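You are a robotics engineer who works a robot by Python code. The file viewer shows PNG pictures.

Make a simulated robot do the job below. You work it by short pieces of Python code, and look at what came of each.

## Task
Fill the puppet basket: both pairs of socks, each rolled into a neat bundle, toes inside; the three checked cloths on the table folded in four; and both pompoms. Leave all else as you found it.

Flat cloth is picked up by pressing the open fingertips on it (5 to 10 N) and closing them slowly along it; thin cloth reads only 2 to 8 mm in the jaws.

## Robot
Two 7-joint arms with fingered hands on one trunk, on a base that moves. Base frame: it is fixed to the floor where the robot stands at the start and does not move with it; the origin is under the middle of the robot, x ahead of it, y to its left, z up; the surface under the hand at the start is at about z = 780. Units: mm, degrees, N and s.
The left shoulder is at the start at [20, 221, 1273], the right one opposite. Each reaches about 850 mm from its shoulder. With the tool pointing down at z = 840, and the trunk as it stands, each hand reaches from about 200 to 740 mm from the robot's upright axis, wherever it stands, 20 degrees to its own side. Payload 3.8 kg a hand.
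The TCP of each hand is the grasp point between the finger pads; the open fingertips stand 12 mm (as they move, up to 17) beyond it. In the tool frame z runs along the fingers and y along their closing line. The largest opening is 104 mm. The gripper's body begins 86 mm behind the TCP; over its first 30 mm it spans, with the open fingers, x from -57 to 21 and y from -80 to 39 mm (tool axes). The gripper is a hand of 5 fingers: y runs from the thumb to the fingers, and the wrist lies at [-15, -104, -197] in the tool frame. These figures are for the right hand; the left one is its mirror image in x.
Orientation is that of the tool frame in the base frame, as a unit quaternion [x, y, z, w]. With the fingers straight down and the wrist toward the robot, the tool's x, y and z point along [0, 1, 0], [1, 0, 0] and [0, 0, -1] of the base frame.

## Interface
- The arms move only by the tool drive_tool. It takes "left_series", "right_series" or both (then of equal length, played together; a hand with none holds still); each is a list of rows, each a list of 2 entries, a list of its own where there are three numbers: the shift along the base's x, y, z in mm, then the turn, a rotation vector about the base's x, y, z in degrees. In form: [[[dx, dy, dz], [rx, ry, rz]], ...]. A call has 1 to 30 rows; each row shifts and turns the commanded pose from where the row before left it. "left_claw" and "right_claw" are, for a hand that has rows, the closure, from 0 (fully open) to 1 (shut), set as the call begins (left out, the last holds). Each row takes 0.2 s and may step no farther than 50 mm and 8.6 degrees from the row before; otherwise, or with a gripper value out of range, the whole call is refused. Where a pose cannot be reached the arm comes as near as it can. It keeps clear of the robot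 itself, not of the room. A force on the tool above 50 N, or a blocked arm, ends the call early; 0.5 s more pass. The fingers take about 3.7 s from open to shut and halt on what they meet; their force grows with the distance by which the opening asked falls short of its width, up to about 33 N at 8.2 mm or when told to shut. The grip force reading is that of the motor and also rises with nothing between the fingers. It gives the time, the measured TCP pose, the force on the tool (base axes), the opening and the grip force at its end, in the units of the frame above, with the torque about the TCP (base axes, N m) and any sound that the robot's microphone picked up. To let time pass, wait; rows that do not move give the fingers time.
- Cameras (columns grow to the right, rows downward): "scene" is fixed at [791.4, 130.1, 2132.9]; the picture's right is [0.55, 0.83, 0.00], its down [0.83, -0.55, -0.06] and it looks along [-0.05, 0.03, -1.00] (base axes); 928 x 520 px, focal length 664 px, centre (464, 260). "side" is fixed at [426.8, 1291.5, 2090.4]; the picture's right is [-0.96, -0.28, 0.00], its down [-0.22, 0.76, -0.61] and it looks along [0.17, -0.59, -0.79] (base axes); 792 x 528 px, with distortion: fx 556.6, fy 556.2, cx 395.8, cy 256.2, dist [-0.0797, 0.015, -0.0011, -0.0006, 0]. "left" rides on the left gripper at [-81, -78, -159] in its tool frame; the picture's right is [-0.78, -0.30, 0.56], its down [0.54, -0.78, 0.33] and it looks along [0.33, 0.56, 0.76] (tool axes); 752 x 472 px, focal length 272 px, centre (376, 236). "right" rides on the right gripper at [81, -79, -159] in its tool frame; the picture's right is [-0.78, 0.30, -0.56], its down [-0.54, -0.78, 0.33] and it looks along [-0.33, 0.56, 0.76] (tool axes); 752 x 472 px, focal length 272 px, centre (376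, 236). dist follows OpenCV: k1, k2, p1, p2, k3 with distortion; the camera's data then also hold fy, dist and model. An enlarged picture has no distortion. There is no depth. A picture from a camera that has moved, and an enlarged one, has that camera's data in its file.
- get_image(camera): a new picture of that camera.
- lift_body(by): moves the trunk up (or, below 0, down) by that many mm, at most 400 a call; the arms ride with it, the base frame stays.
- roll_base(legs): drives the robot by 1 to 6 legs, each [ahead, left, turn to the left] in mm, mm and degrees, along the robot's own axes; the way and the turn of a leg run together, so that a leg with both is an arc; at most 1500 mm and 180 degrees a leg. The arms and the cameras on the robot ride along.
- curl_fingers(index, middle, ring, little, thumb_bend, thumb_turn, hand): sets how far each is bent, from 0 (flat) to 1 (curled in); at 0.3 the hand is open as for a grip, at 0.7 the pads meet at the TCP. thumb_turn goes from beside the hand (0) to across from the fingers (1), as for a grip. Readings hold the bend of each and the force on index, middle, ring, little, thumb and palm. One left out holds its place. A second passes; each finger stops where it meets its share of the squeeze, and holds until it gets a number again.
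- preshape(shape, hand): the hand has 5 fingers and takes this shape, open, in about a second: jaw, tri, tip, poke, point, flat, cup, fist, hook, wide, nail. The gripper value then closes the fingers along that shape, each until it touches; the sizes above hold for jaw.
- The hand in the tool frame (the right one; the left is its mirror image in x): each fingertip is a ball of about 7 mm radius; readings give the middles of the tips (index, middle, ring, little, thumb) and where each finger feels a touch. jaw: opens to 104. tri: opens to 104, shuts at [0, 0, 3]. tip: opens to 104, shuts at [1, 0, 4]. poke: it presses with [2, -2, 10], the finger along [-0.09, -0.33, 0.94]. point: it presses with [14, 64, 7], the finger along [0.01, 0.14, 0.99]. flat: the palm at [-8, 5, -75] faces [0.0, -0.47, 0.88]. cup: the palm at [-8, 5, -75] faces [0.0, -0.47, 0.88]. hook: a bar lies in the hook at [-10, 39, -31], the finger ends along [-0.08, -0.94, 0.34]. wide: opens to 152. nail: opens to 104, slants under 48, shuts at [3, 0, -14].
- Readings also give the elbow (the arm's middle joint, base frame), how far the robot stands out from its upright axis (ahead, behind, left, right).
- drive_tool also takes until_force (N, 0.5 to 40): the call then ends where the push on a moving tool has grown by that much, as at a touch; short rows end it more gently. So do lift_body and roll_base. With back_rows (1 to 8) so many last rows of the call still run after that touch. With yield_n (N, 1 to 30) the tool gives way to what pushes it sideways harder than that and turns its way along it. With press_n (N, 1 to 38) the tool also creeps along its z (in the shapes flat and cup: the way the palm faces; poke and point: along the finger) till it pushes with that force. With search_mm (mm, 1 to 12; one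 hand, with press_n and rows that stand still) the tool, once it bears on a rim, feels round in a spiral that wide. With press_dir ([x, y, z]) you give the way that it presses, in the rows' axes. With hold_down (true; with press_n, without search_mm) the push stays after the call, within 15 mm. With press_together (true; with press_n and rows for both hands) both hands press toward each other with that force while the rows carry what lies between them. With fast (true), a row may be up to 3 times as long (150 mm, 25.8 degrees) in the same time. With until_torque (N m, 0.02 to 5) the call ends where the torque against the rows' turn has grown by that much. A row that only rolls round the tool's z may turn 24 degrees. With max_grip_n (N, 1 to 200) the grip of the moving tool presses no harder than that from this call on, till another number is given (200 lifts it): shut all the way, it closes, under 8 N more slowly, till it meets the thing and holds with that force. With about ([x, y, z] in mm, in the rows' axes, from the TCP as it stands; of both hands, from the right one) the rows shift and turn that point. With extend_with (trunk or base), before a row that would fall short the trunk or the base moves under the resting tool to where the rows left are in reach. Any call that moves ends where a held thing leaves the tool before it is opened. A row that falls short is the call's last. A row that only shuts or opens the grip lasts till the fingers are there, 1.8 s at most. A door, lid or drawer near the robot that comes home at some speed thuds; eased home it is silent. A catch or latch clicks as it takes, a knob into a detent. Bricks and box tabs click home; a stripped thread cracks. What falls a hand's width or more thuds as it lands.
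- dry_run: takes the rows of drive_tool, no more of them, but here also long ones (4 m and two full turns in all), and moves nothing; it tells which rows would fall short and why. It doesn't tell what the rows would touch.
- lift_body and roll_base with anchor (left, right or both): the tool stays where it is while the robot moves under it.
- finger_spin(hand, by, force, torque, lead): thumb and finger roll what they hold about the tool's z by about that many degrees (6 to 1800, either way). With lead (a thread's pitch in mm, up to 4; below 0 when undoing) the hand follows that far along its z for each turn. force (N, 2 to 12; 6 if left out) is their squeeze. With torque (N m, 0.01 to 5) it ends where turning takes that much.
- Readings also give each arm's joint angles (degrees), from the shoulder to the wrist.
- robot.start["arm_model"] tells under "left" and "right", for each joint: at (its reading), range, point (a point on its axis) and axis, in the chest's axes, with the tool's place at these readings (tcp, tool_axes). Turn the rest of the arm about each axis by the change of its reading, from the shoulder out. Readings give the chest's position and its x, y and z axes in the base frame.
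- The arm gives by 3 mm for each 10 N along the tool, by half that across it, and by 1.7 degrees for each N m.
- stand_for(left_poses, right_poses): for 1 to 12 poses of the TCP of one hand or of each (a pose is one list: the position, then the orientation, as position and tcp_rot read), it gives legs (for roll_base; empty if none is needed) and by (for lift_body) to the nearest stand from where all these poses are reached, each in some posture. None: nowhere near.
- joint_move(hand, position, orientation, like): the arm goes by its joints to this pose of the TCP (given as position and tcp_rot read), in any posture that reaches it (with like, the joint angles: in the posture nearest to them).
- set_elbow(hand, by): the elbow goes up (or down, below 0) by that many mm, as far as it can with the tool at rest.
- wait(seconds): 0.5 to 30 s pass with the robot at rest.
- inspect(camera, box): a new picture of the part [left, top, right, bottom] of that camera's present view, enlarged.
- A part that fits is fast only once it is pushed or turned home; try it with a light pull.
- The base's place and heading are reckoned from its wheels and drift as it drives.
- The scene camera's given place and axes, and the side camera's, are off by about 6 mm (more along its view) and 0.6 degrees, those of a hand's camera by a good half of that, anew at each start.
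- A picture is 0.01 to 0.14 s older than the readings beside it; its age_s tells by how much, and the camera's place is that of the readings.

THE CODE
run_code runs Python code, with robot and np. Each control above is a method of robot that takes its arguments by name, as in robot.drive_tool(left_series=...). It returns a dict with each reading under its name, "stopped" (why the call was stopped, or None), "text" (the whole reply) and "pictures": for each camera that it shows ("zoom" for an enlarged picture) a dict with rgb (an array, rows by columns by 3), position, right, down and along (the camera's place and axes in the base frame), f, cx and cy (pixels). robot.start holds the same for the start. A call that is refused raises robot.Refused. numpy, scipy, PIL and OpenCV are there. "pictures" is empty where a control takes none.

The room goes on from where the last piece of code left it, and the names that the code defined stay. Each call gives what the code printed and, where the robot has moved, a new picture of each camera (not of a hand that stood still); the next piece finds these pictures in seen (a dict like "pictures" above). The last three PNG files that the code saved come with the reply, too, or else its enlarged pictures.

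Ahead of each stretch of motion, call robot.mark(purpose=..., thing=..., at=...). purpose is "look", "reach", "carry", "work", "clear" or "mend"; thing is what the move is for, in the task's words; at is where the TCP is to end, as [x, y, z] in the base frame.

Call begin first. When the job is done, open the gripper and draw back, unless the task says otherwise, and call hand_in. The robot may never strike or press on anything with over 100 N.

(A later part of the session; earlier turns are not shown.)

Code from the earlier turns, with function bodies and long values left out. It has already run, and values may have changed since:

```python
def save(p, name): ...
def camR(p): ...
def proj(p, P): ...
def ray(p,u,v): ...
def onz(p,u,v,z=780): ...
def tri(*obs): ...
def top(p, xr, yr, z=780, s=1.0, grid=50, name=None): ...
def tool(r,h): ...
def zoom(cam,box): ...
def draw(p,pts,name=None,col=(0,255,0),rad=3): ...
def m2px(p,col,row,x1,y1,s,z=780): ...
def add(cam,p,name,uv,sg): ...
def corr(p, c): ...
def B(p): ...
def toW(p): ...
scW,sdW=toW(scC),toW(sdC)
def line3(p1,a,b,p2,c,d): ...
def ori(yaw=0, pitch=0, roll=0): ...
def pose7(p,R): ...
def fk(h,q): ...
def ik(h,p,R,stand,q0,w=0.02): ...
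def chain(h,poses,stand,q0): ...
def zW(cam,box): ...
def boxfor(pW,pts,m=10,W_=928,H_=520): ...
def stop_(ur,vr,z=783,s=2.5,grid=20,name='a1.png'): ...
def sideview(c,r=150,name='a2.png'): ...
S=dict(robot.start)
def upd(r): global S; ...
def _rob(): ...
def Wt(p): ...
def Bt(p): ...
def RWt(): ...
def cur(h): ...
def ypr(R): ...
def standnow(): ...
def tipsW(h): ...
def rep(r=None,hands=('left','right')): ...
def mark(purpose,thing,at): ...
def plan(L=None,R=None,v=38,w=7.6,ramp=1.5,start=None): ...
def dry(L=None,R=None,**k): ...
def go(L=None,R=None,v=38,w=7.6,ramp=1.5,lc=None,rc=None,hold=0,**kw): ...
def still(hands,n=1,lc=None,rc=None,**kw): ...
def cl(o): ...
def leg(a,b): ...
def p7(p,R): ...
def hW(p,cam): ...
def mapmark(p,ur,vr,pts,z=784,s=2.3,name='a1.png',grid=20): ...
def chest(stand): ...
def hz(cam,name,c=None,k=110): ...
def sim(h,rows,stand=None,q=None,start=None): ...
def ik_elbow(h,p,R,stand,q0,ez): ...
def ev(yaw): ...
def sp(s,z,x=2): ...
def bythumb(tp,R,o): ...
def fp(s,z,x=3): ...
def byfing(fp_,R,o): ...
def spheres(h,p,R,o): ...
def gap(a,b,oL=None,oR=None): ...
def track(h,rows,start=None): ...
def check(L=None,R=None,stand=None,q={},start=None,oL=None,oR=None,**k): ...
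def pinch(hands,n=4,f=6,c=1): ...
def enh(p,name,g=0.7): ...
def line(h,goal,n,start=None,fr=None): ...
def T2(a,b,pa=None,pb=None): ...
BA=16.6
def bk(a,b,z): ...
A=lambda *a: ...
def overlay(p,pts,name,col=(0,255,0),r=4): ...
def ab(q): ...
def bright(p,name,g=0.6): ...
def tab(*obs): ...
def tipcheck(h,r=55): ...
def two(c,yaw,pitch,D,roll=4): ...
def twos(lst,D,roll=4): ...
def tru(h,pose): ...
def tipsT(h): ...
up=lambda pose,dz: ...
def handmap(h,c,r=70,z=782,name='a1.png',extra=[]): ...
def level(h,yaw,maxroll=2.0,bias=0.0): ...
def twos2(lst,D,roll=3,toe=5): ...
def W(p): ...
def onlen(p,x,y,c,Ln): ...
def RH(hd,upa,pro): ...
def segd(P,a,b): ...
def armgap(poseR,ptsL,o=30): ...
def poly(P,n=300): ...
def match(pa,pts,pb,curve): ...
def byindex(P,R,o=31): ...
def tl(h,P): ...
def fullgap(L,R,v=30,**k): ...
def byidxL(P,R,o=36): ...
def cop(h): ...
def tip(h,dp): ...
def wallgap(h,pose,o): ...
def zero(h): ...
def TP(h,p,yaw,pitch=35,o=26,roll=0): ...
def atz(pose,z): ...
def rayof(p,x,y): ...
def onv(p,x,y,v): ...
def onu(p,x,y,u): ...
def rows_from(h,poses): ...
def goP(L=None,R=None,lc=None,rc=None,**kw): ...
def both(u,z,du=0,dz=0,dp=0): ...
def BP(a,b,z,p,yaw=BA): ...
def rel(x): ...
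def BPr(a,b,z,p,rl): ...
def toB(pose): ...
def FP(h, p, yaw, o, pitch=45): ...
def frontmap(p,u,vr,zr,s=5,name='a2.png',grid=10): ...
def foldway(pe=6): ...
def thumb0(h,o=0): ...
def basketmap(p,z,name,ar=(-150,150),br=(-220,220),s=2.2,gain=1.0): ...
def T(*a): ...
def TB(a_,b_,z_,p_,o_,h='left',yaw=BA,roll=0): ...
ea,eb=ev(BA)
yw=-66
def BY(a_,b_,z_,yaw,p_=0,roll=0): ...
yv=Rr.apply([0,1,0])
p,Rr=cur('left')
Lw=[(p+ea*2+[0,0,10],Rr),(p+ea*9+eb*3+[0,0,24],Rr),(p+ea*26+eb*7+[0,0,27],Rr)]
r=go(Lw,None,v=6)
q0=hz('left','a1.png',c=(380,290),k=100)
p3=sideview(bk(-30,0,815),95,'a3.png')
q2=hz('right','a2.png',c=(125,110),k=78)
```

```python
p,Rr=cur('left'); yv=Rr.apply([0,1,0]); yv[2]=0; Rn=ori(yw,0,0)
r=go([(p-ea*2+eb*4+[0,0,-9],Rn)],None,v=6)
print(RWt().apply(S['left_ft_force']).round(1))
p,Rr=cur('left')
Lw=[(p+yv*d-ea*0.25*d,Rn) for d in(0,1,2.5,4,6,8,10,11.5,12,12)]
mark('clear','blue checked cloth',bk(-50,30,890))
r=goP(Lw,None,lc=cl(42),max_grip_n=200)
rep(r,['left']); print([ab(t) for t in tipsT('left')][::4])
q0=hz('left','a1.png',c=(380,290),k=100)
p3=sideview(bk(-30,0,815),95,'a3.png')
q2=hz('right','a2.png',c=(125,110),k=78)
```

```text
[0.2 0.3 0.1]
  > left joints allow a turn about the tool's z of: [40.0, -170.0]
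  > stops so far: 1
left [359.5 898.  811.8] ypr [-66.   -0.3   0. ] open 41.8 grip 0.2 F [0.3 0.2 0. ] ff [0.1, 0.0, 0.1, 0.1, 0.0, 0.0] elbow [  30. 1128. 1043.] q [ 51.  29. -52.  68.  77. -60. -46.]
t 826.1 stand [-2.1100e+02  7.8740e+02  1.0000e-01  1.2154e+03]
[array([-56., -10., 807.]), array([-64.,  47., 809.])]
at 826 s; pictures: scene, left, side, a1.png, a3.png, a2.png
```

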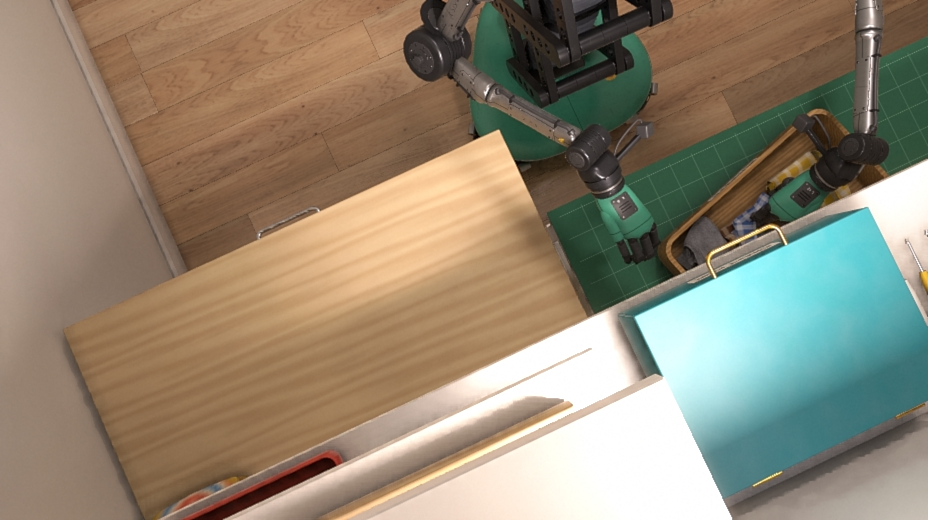

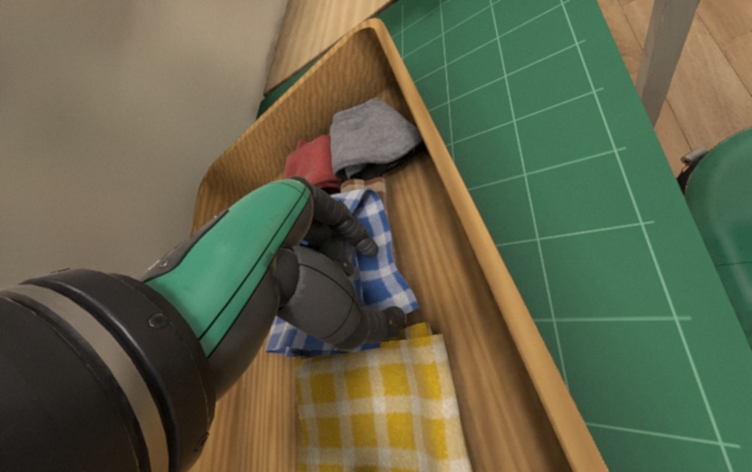

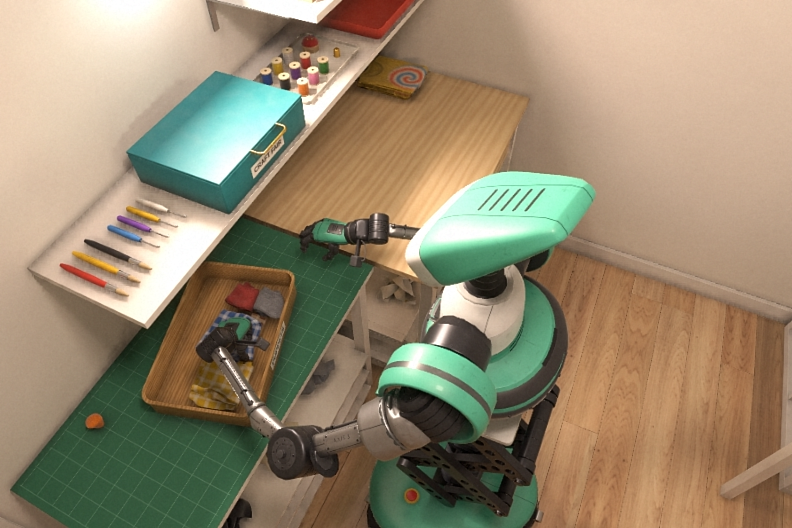

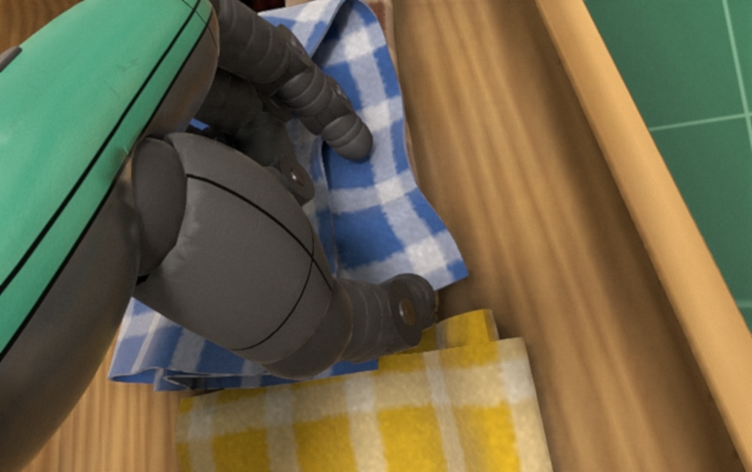

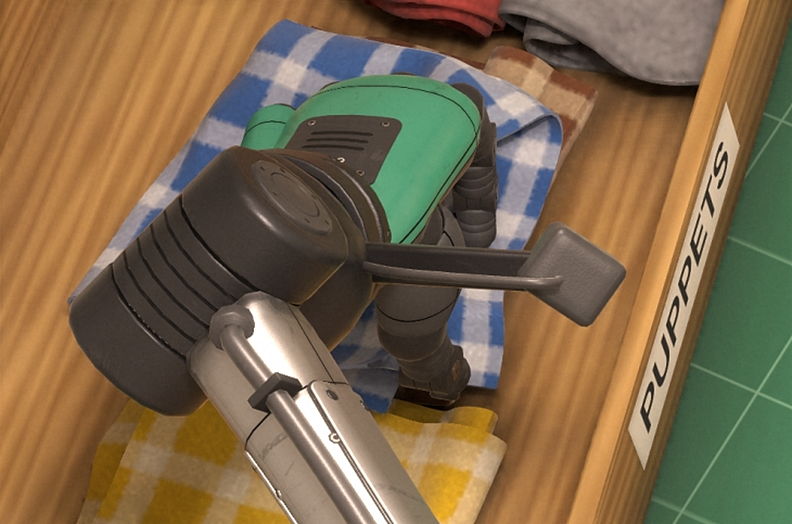

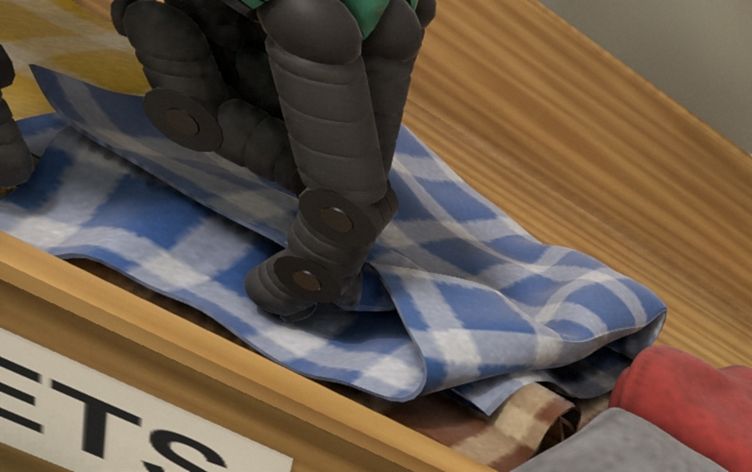

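```python
p,Rr=cur('left')
Lw=[(p+[0,0,35]-ea*4,Rr),BY(-62,70,895,-40,4),BY(-60,100,915,-15,8)]
ok=check(Lw,None,v=[16,24,24]); print(ok,[wallgap('left',w_,42) for w_ in Lw])
r=go(Lw,None,v=[16,24,24])
rep(r,['left'])
p3=sideview(bk(-20,0,815),95,'a3.png')
q2=hz('right','a2.png',c=(125,110),k=78)
pb=hW(robot.get_image(camera='left')['pictures']['left'],'left'); cc=proj(pb,bk(-10,-10,810)); print(cc)
q1=hz('left','a1.png',c=cc,k=88)
```

```text
left 11 rows err 0.0 0.0 elbow v min 1131.0 z min 1044.0 wrist v min 997.0 z min 1015.0 cam z min 976.0   
   q min [ 37.  29. -52.  69.  37. -63. -45.] max [ 53.  50. -40. 110.  76. -56.  30.] end [ 37.  50. -40. 110.  37. -60.  30.]
hand gap 211
True [53, 56, 65]
  > left joints allow a turn about the tool's z of: [190.0, -80.0]
  > stops so far: 1
left [336.2 976.5 915. ] ypr [-14.9   8.4  -0. ] open 41.8 grip 0.1 F [ 0.1 -0.3  0. ] ff [0.0, 0.0, 0.0, 0.0, 0.1, 0.0] elbow [ -49. 1223. 1061.] q [ 38.  52. -42. 110.  38. -58.  31.]
t 828.8 stand [-2.1100e+02  7.8740e+02  1.0000e-01  1.2152e+03]
[460.04966212 209.11265254]
at 829 s; pictures: scene, left, side, a3.png, a2.png, a1.png
```

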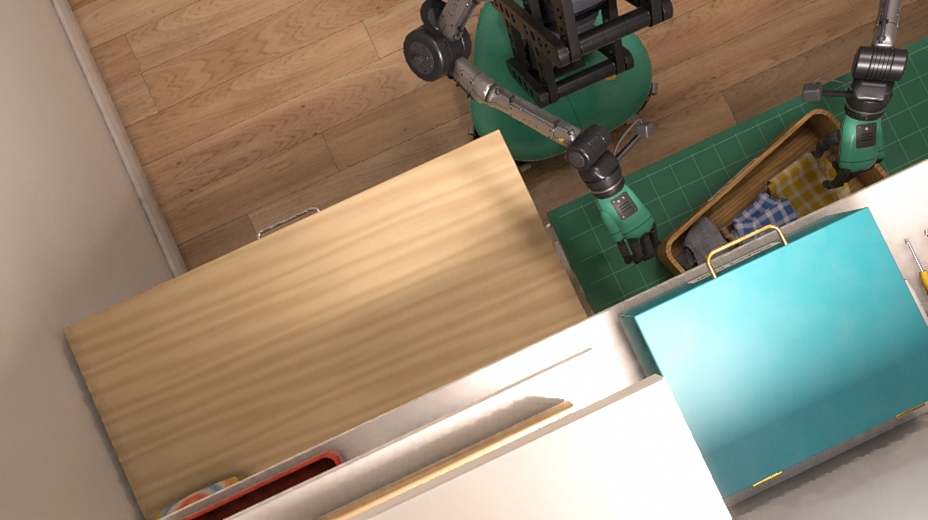

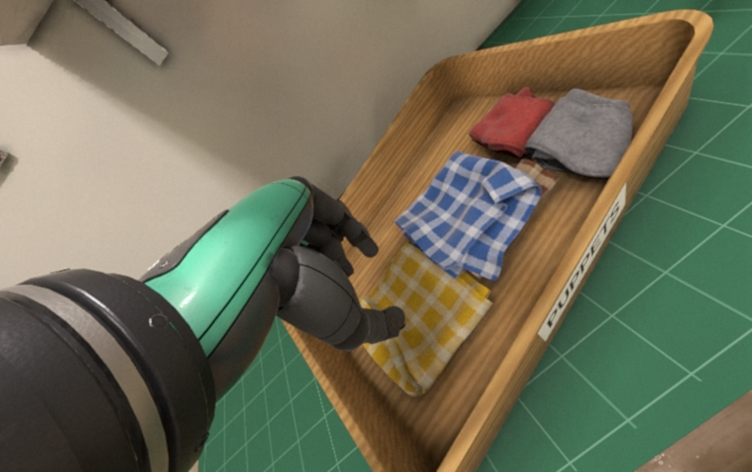

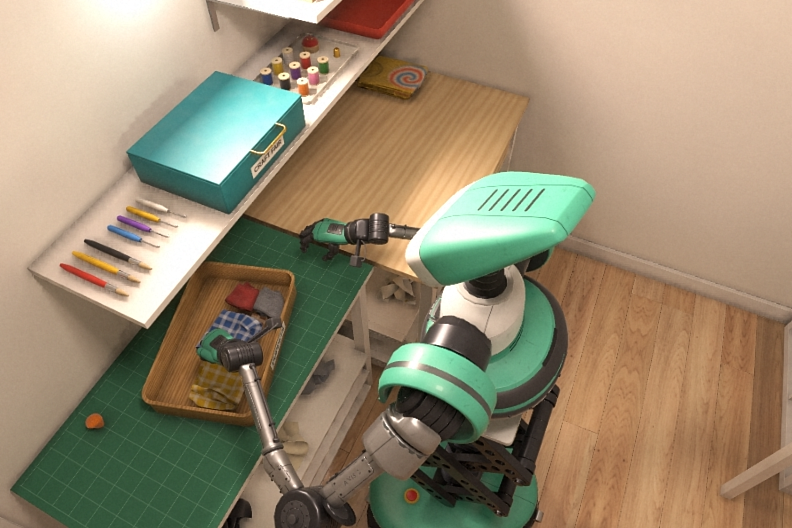

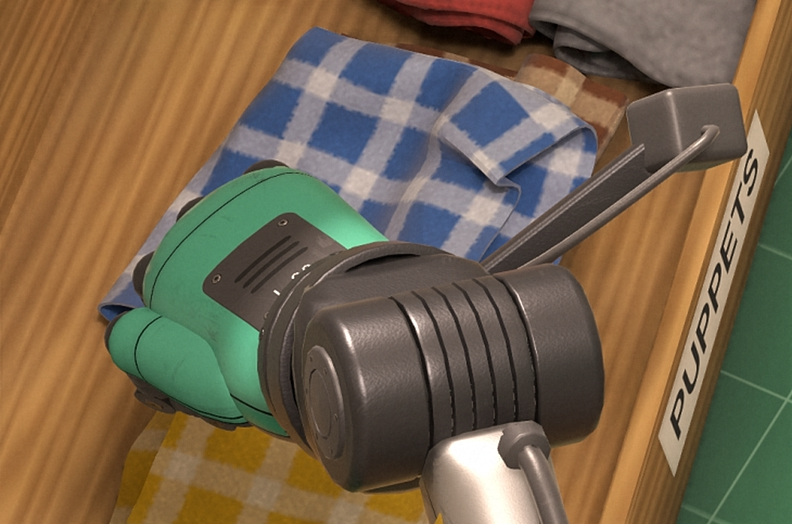

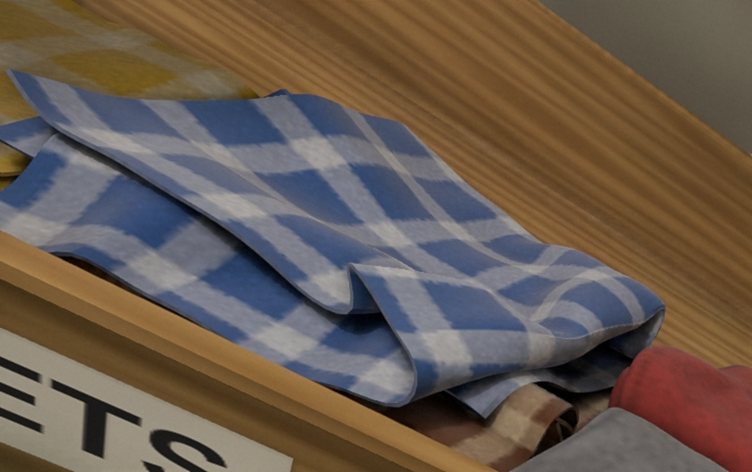

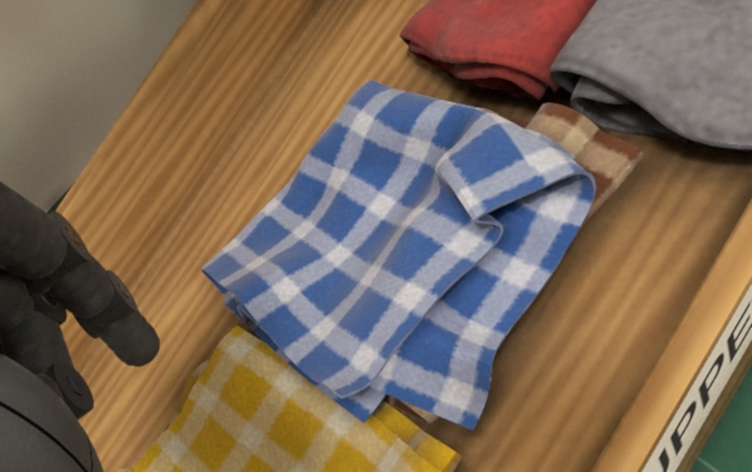

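```python
ps=zW('scene',boxfor(scW,[bk(a_,b_,810) for a_ in(-110,10) for b_ in(-90,90)],2)); save(ps,'a2.png')
print('O corner',T((q1,338,398),(q2,8,72)))
print('low corner',T((q1,364,421),(q2,0,126)), ab(onz(q1,364,421,810)))
print('I corner',ab(onz(q1,474,430,795)),ab(onz(q1,474,430,802)))
print('O cross 1',T((q1,364,357),(q2,102,137)),'O cross 2',T((q1,408,295),(q2,238,205)),'O mid',T((q1,381,205),(q2,388,232)))
basketmap(q1,812,'a1.png',(-110,100),(-100,90),4.5)
```

```text
O corner (array([-38.,  58., 815.]), array([1.3, 1.3]))
low corner (array([-42.,  59., 799.]), array([3., 3.])) [-51.  62. 810.]
I corner [-81.  43. 795.] [-84.  44. 802.]
O cross 1 (array([-36.,  39., 811.]), array([0.3, 0.3])) O cross 2 (array([-38.,   9., 813.]), array([1.5, 1.5])) O mid (array([-13., -18., 820.]), array([3.3, 3.3]))
at 829 s; pictures: a2.png, a1.png
```

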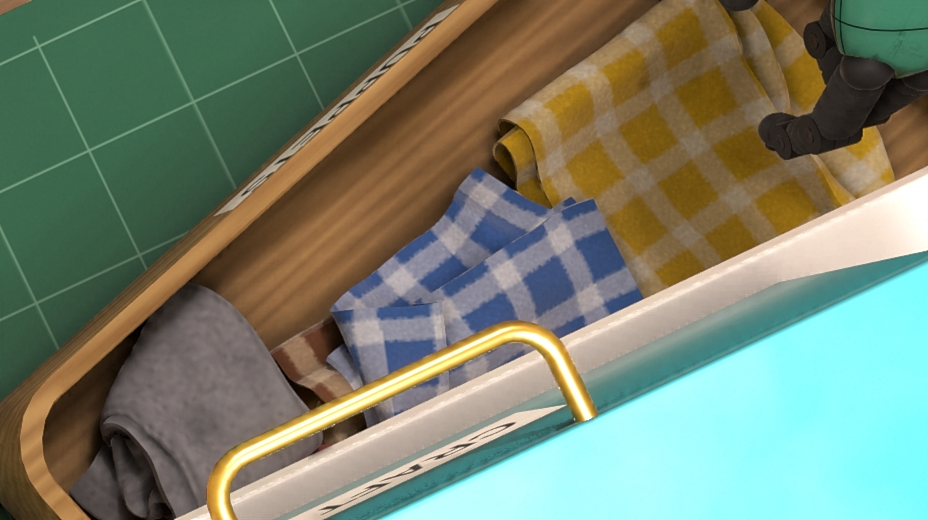

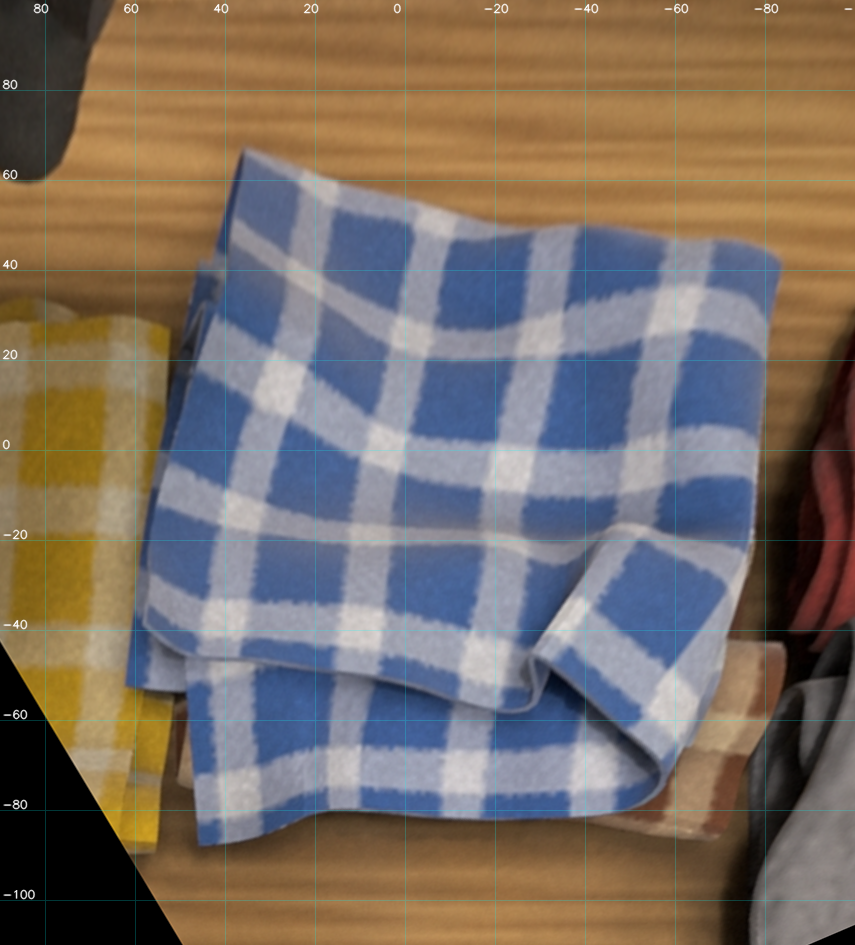

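```python
y2=BA-6
def TT(a_,b_,z_,o_,p_=10): return TB(a_,b_,z_,p_,o_,yaw=y2)
Lw=[TT(-76,45,860,36),TT(-75,30,828,32),TT(-74,30,806,32)]
print([wallgap('left',w_,32) for w_ in Lw], wallgap('left',TT(-70,30,806,10),10))
ok=check(Lw,None,v=[22,16,9]); print(ok)
if ok:
    mark('work','blue checked cloth',Lw[-1][0])
    r=go(Lw,None,v=[22,16,9],lc=cl(32))
    rep(r,['left']); print([ab(t) for t in tipsT('left')][::4])
    q2=hz('right','a2.png',c=(125,110),k=78)
    q1=hz('left','a1.png',c=(420,290),k=95)
```

```text
[41, 21, 6] 2
left 10 rows err 0.0 0.0 elbow v min 1120.0 z min 992.0 wrist v min 899.0 z min 989.0 cam z min 956.0   
   q min [ 37.  27. -52.  92.   0. -74.  35.] max [ 39.  49. -43. 109.  34. -60.  63.] end [ 37.  27. -52.  92.   0. -68.  63.]
hand gap 136
True
  > left joints allow a turn about the tool's z of: [140.0, -110.0]
  > stops so far: 1
left [364.5 909.6 812.8] ypr [10.5  9.6 -0. ] open 31.9 grip 0.1 F [ 0.  -0.3 -0.2] ff [0.1, 0.0, 0.0, 0.1, 0.1, 0.1] elbow [ -17. 1119.  994.] q [ 37.  27. -52.  92.   1. -68.  63.]
t 831.1 stand [-2.1090e+02  7.8740e+02  1.0000e-01  1.2154e+03]
[array([-28.,  24., 813.]), array([-75.,  30., 806.])]
at 831 s; pictures: scene, left, side, a2.png, a1.png
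```

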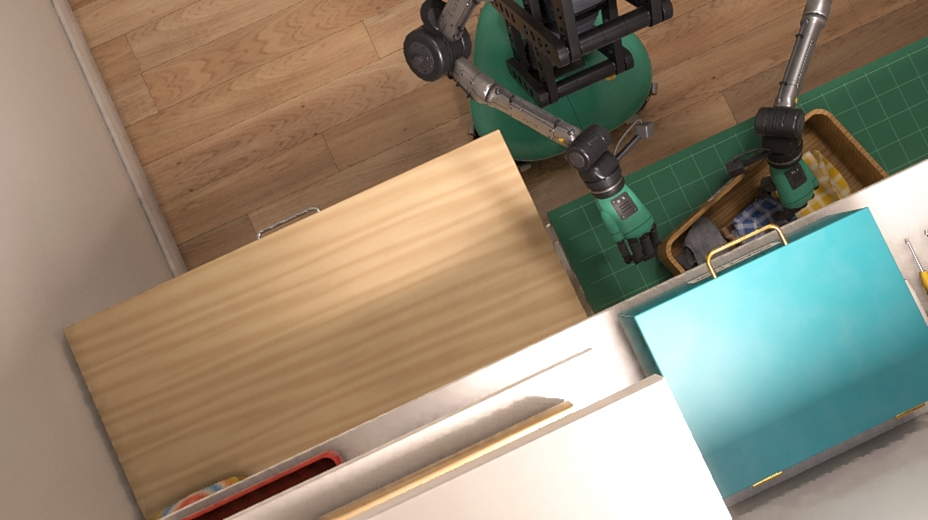

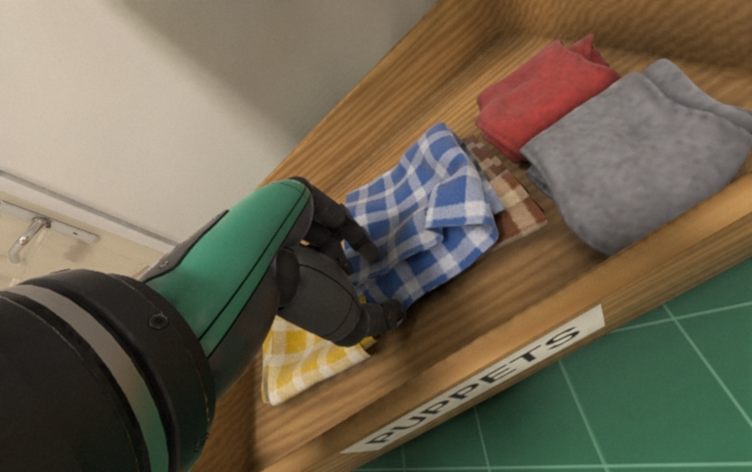

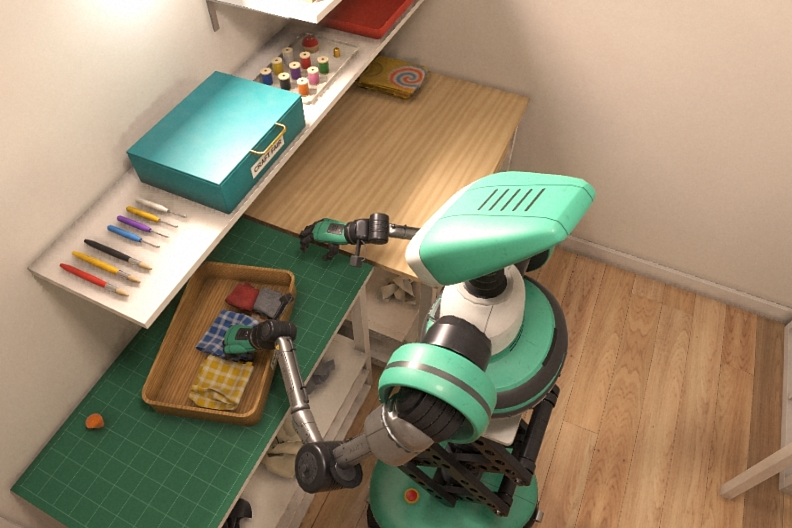

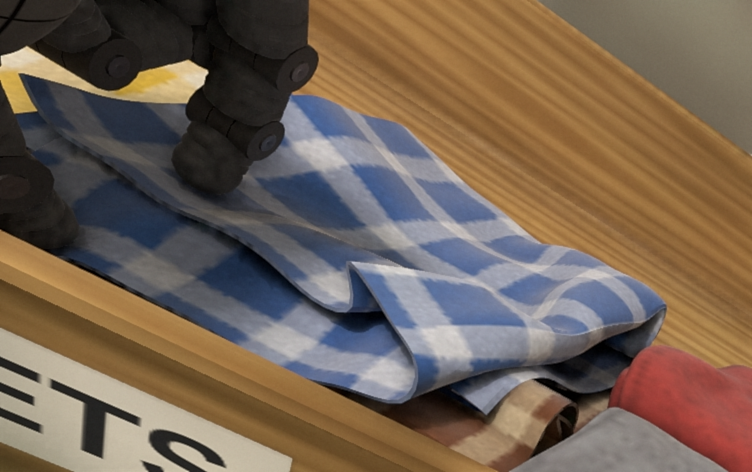

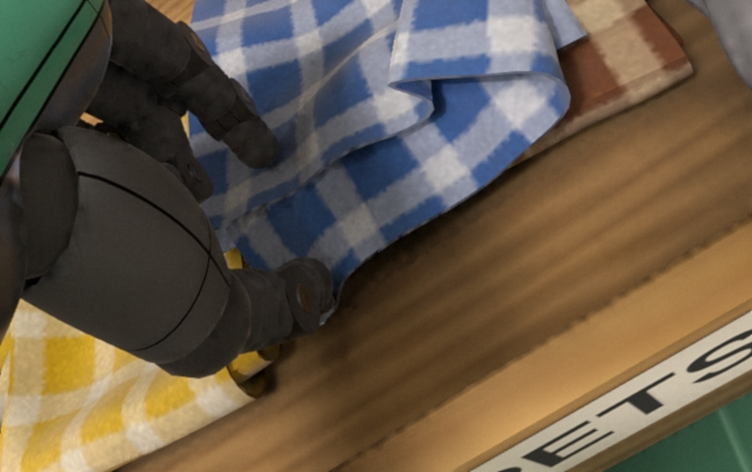

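```python
r=goP([TT(-74,30,803,32)],None)
Lw=[TT(a_,30,z_,o_,p_) for a_,z_,o_,p_ in[(-74,803,30,10),(-73,803,25,10),(-72,803.5,20,10),(-71,804,15,11),(-70,804,13,12),(-70,804,13,12)]]
r=goP(Lw,None,lc=cl(13))
rep(r,['left']); print([ab(t) for t in tipsT('left')][::4])
q2=hz('right','a2.png',c=(125,110),k=78)
q1=hz('left','a1.png',c=(420,290),k=95)
p3=sideview(bk(-20,0,815),95,'a3.png')
```

```text
> left joints allow a turn about the tool's z of: [160.0, -120.0]
  > stops so far: 1
left [358.8 909.8 809.1] ypr [10.6 11.7 -0.2] open 8.7 grip 2.2 F [-0.1 -0.4 -0.2] ff [0.1, 0.0, 0.0, 0.0, 0.1, 0.1] elbow [ -25. 1123.  990.] q [ 35.  28. -52.  94.  -2. -67.  65.]
t 833.3 stand [-2.1100e+02  7.8740e+02  1.0000e-01  1.2154e+03]
[array([-51.,  26., 808.]), array([-67.,  29., 806.])]
at 834 s; pictures: scene, left, side, a2.png, a1.png, a3.png
```

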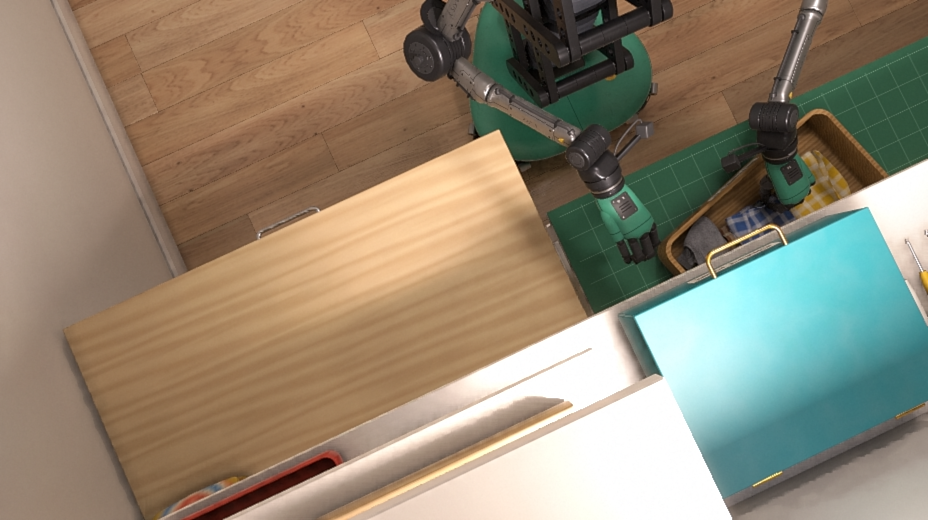

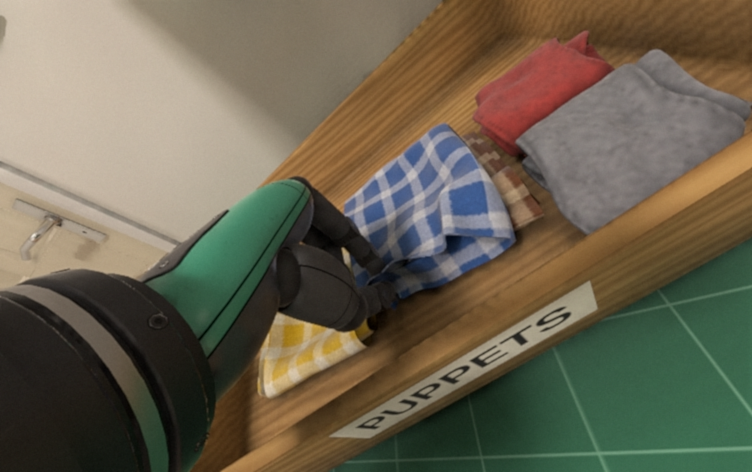

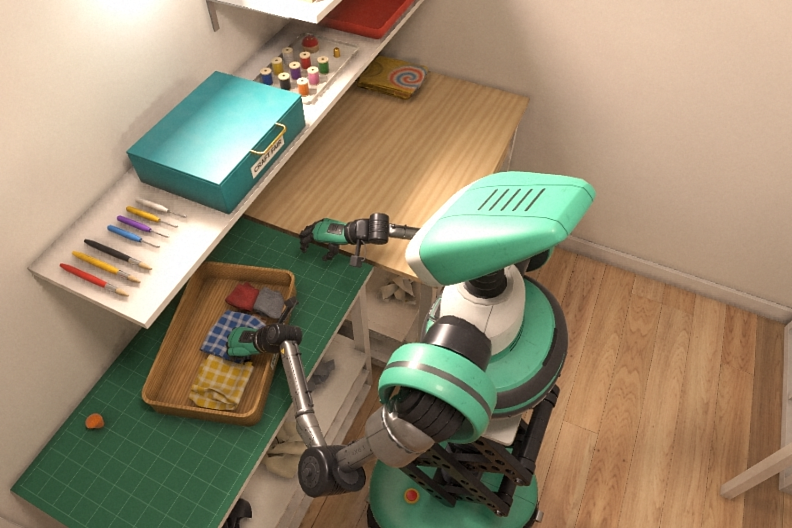

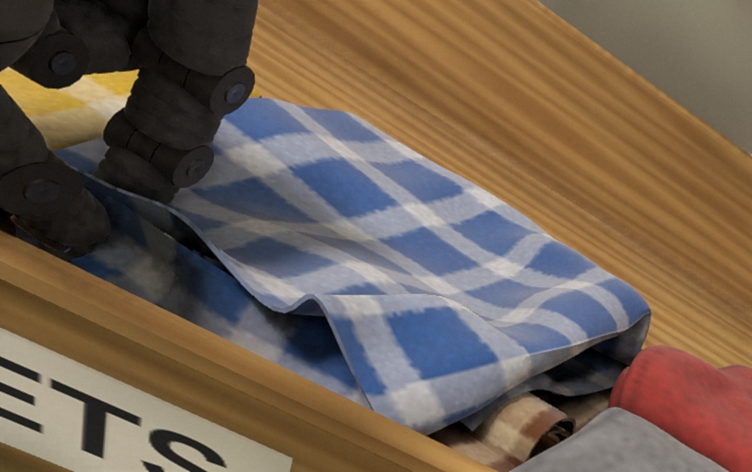

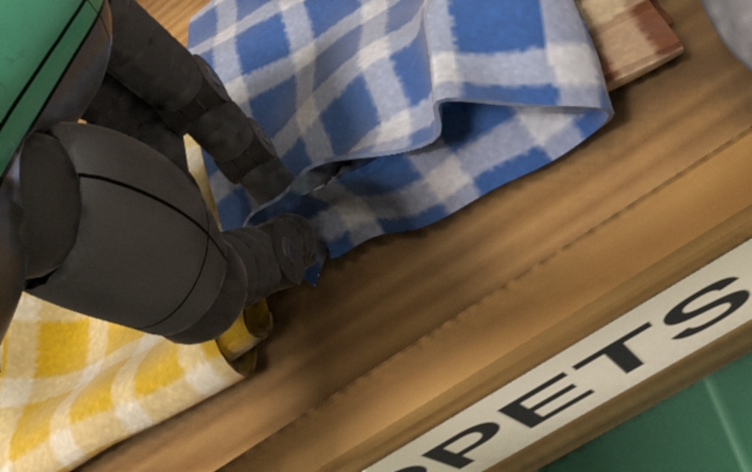

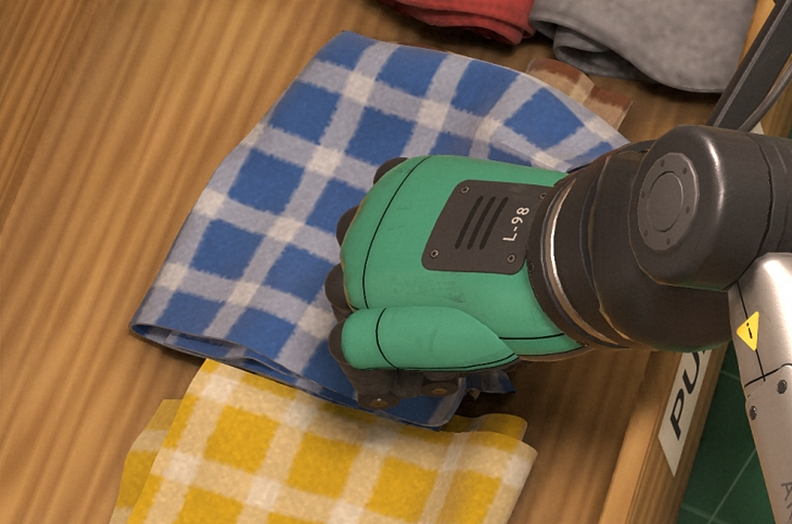

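```python
p,Rr=cur('left')
Lw=[(p+[0,0,30],Rr),BY(-55,75,890,10,12),BY(-50,130,925,10,14)]
ok=check(Lw,None,v=[12,26,26]); print(ok,[wallgap('left',w_,10) for w_ in Lw])
mark('clear','blue checked cloth',Lw[-1][0])
r=go(Lw,None,v=[12,26,26])
rep(r,['left'])
p3=sideview(bk(-20,0,815),95,'a3.png')
q2=hz('right','a2.png',c=(125,110),k=78)
pb=hW(robot.get_image(camera='left')['pictures']['left'],'left'); cc=proj(pb,bk(-10,-10,810)); print(cc)
q1=hz('left','a1.png',c=cc,k=85)
```

```text
left 10 rows err 0.0 0.0 elbow v min 1125.0 z min 990.0 wrist v min 899.0 z min 984.0 cam z min 952.0   
   q min [ 34.  28. -52.  94.  -2. -75.  58.] max [ 37.  48. -40. 115.  13. -68.  65.] end [ 34.  48. -40. 115.  13. -73.  58.]
hand gap 131
True [22, 60, 72]
STOPPED: stopped in row 6 (left hand): the held thing left the tool; the commanded pose is now the measured one
STOPPED: stopped in row 6 (left hand): the held thing left the tool; the commanded pose is now the measured one
  > left joints allow a turn about the tool's z of: [210.0, -160.0]
  > stops so far: 1
  > stopped in row 6 (left hand): the held thing left the tool; the commanded pose is now the measured one
left [354.7 926.9 865.4] ypr [10.5 12.1  0.2] open 11.4 grip 0.1 F [-0.  -0.4 -0.5] ff [0.0, 0.1, 0.0, 0.0, 0.0, 0.0] elbow [ -24. 1142. 1003.] q [ 36.  32. -48. 102.   2. -74.  61.]
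t 835.3 stand [-2.1100e+02  7.8740e+02  1.0000e-01  1.2153e+03]
[448.82687684 229.76835123]
at 835 s; pictures: scene, left, side, a3.png, a2.png, a1.png
```

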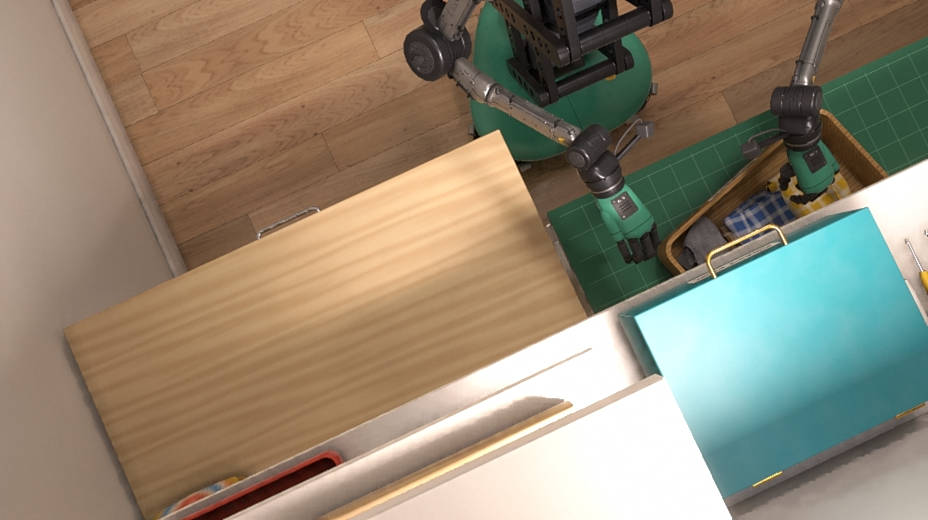

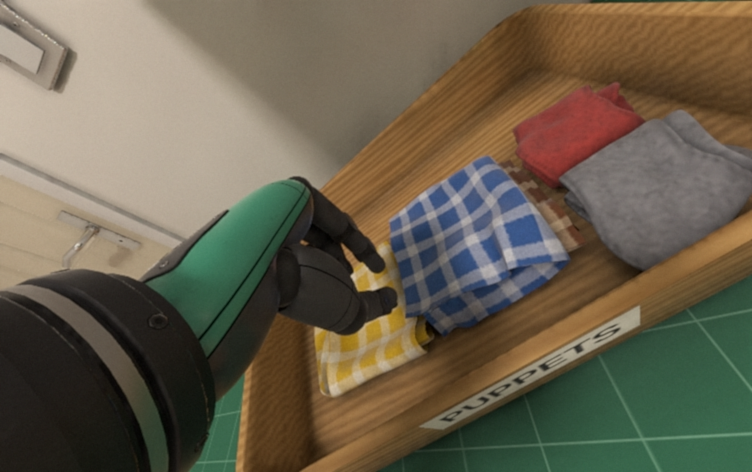

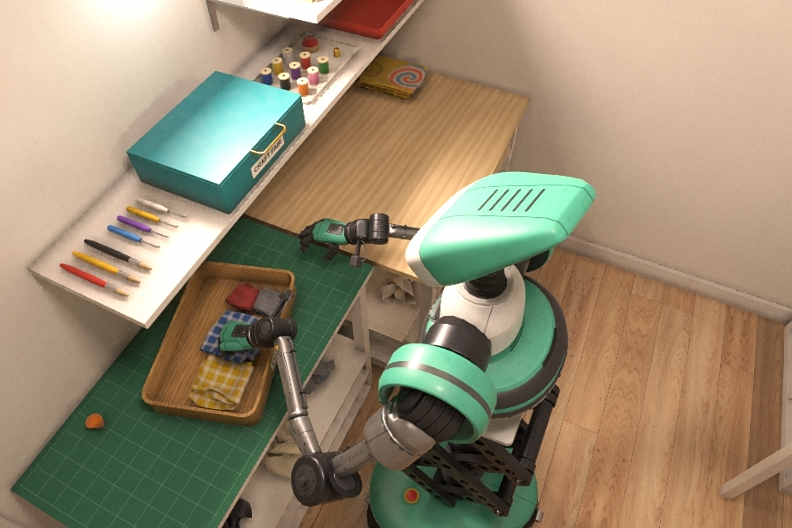

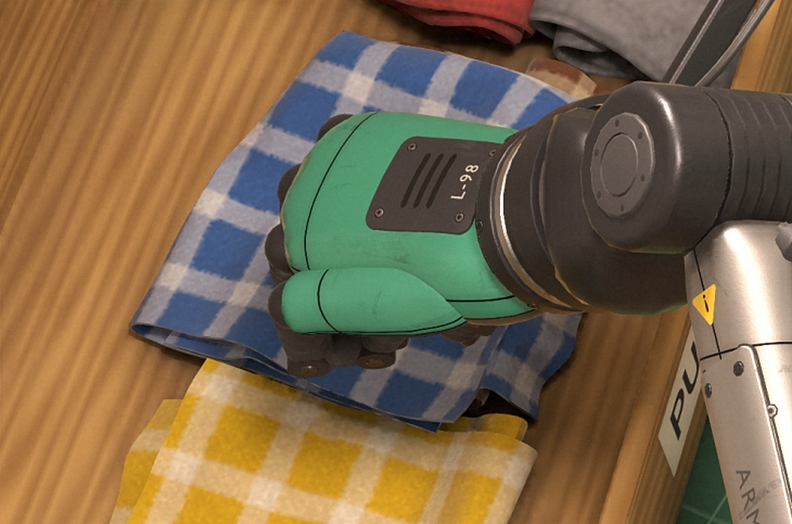

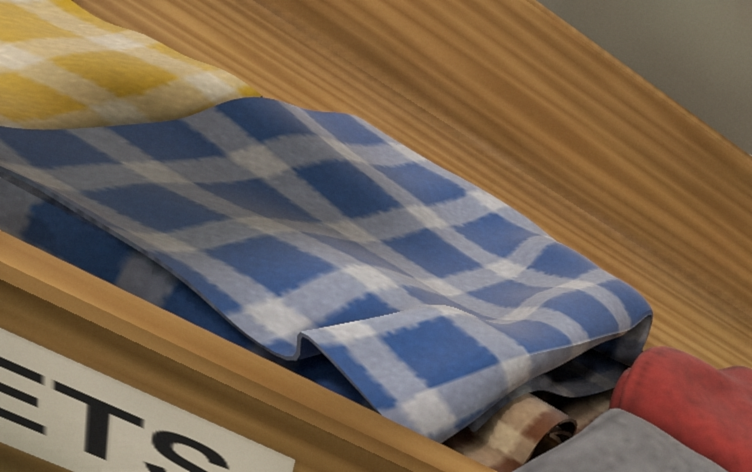

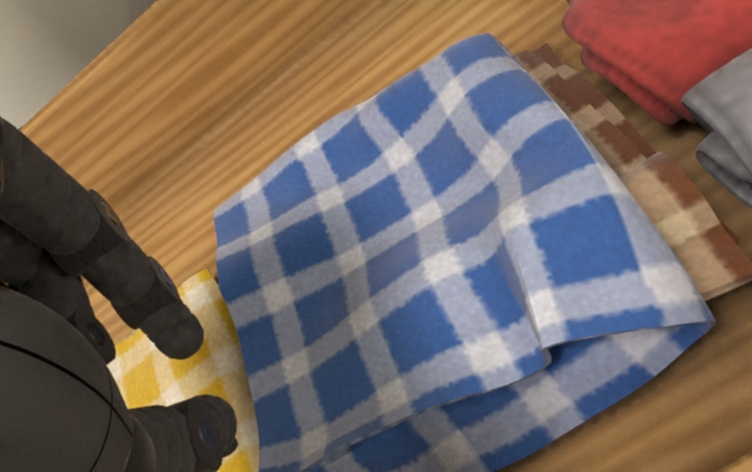

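```python
q1=hz('left','a1.png',c=(470,262),k=95)
basketmap(q1,808,'a2.png',(-110,100),(-100,90),4.5)
pb=hW(robot.get_image(camera='left')['pictures']['left'],'left')
for nm,c in[('orange',(601,1220,800)),('pink',(261,1364,797))]: print(nm,proj(sdW,np.array(c,float)).round(),proj(pb,np.array(c,float)).round())
pS=hW(robot.get_image(camera='side')['pictures']['side'],'side') if False else None
p3=sideview((450,1230,800),260,'a3.png')
```

```text
orange [ 95. 421.] [274. 229.]
pink [171. 545.] [161. 457.]
at 835 s; pictures: a1.png, a2.png, a3.png
```

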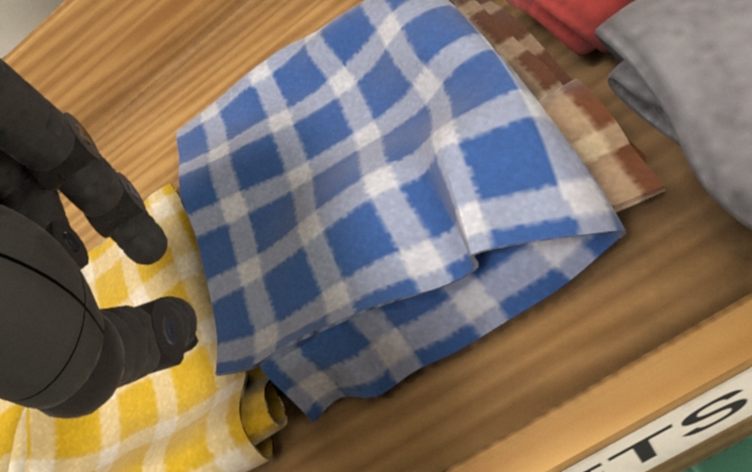

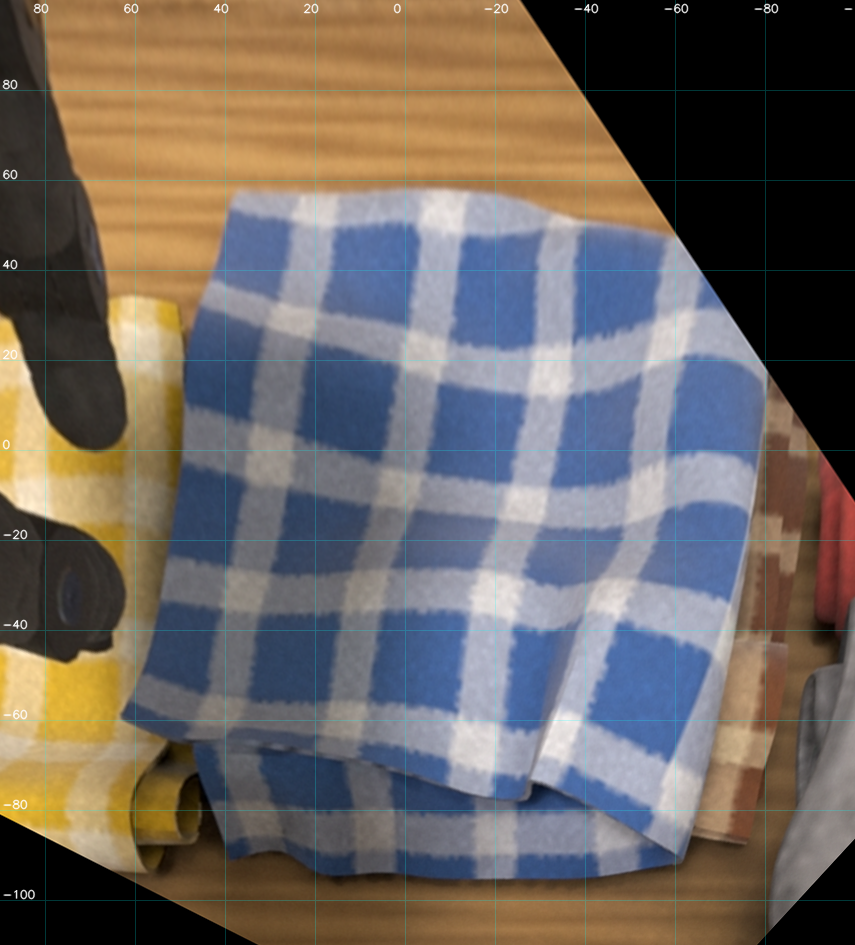

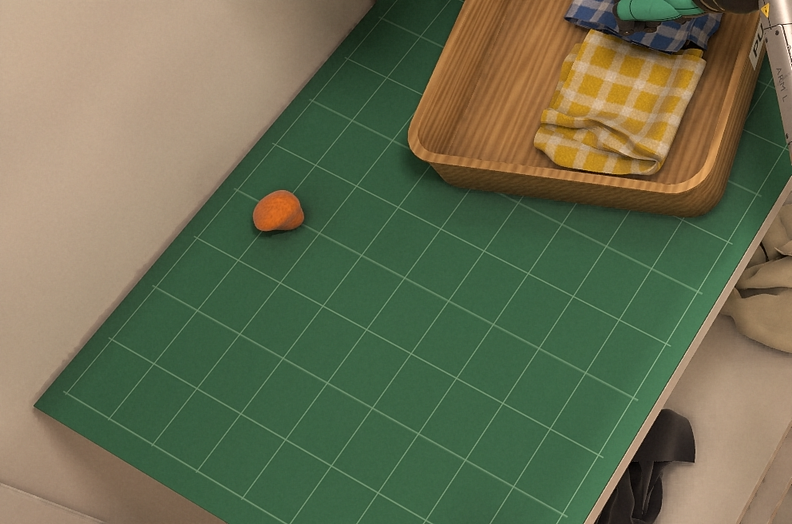

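```python
pink=np.array([261,1364,800.]); orange=np.array([601,1220,802.])
for stn in[(-175,1020,0,1215),(-175,1020,0,1150),(-165,1000,0,1150)]:
    print(stn)
    st0={'left':(pink+[0,0,90],ori(15,8,0)),'right':(np.array([stn[0]+400,stn[1]-230,950.]),ori(10,25,0))}
    Lw=[(pink,ori(15,5,0)),(pink+[10,-20,95],ori(10,8,0)),BY(80,160,900,5,12),BY(85,150,815,5,10),BY(80,165,900,5,14),(orange+[-25,-10,70],ori(0,18,0)),(orange+[0,0,3],ori(0,18,0))]
    try: print(check(Lw,None,stand=stn,start=st0,q={'left':[36,32,-48,102,2,-74,61]}))
    except Exception as e: print(e)
print([wallgap('left',BY(a_,b_,812,5,10),56) for a_,b_ in[(85,150),(78,150),(78,100),(70,110)]])
print([wallgap('left',BY(a_,b_,812,BA-75,0),56) for a_,b_ in[(85,150),(85,120),(80,100),(80,70)]])
```

```text
(-175, 1020, 0, 1215)
left 29 rows err 8.3 1.2 elbow v min 1238.0 z min 973.0 wrist v min 1069.0 z min 960.0 cam z min 932.0   
   q min [-15.   3. -41.  11.  -7. -77.  13.] max [ 67.  54.   3. 128.  23. -15.  48.] end [ 66.   3. -35.  11.  20. -15.  15.]
hand gap 171
True
(-175, 1020, 0, 1150)
left 29 rows err 0.0 0.0 elbow v min 1261.0 z min 908.0 wrist v min 1069.0 z min 960.0 cam z min 932.0   
   q min [-12.   7. -39.  47.  -5. -89.  20.] max [ 58.  43.  14. 136.  28. -37.  44.] end [ 58.  12. -30.  47.  14. -37.  20.]
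hand gap 171
True
(-165, 1000, 0, 1150)
left 29 rows err 0.0 0.0 elbow v min 1251.0 z min 902.0 wrist v min 1069.0 z min 960.0 cam z min 932.0   
   q min [-15.   9. -35.  52.  -5. -88.  17.] max [ 55.  40.  20. 137.  29. -39.  41.] end [ 55.  14. -26.  52.  15. -39.  17.]
hand gap 184
True
[-10, -8, -8, 0]
[-10, -10, -10, -10]
at 835 s; pictures: none, as the robot has not moved
```

```python
for yaw_ in(BA,BA-20,BA-40):
  for p_ in(15,22,30):
    print(round(yaw_),p_,[[wallgap('left',BY(a_,115,z_,yaw_,p_),52) for a_ in(72,78,84)] for z_ in(810,818)])
pz=zW('side',[70,398,120,446]); save(pz,'a1.png')
print(pz['rgb'].shape)
```

```text
17 15 [[9, 3, -3], [9, 3, -3]]
17 22 [[13, 7, 1], [13, 7, 1]]
17 30 [[18, 12, 6], [18, 12, 6]]
-3 15 [[-3, -9, -10], [-3, -9, -10]]
-3 22 [[1, -5, -10], [1, -5, -10]]
-3 30 [[5, -1, -7], [6, 0, -5]]
-23 15 [[-9, -10, -10], [-9, -10, -10]]
-23 22 [[-6, -10, -10], [-6, -10, -10]]
-23 30 [[-2, -8, -10], [-1, -7, -8]]
(524, 792, 3)
at 835 s; pictures: a1.png
```

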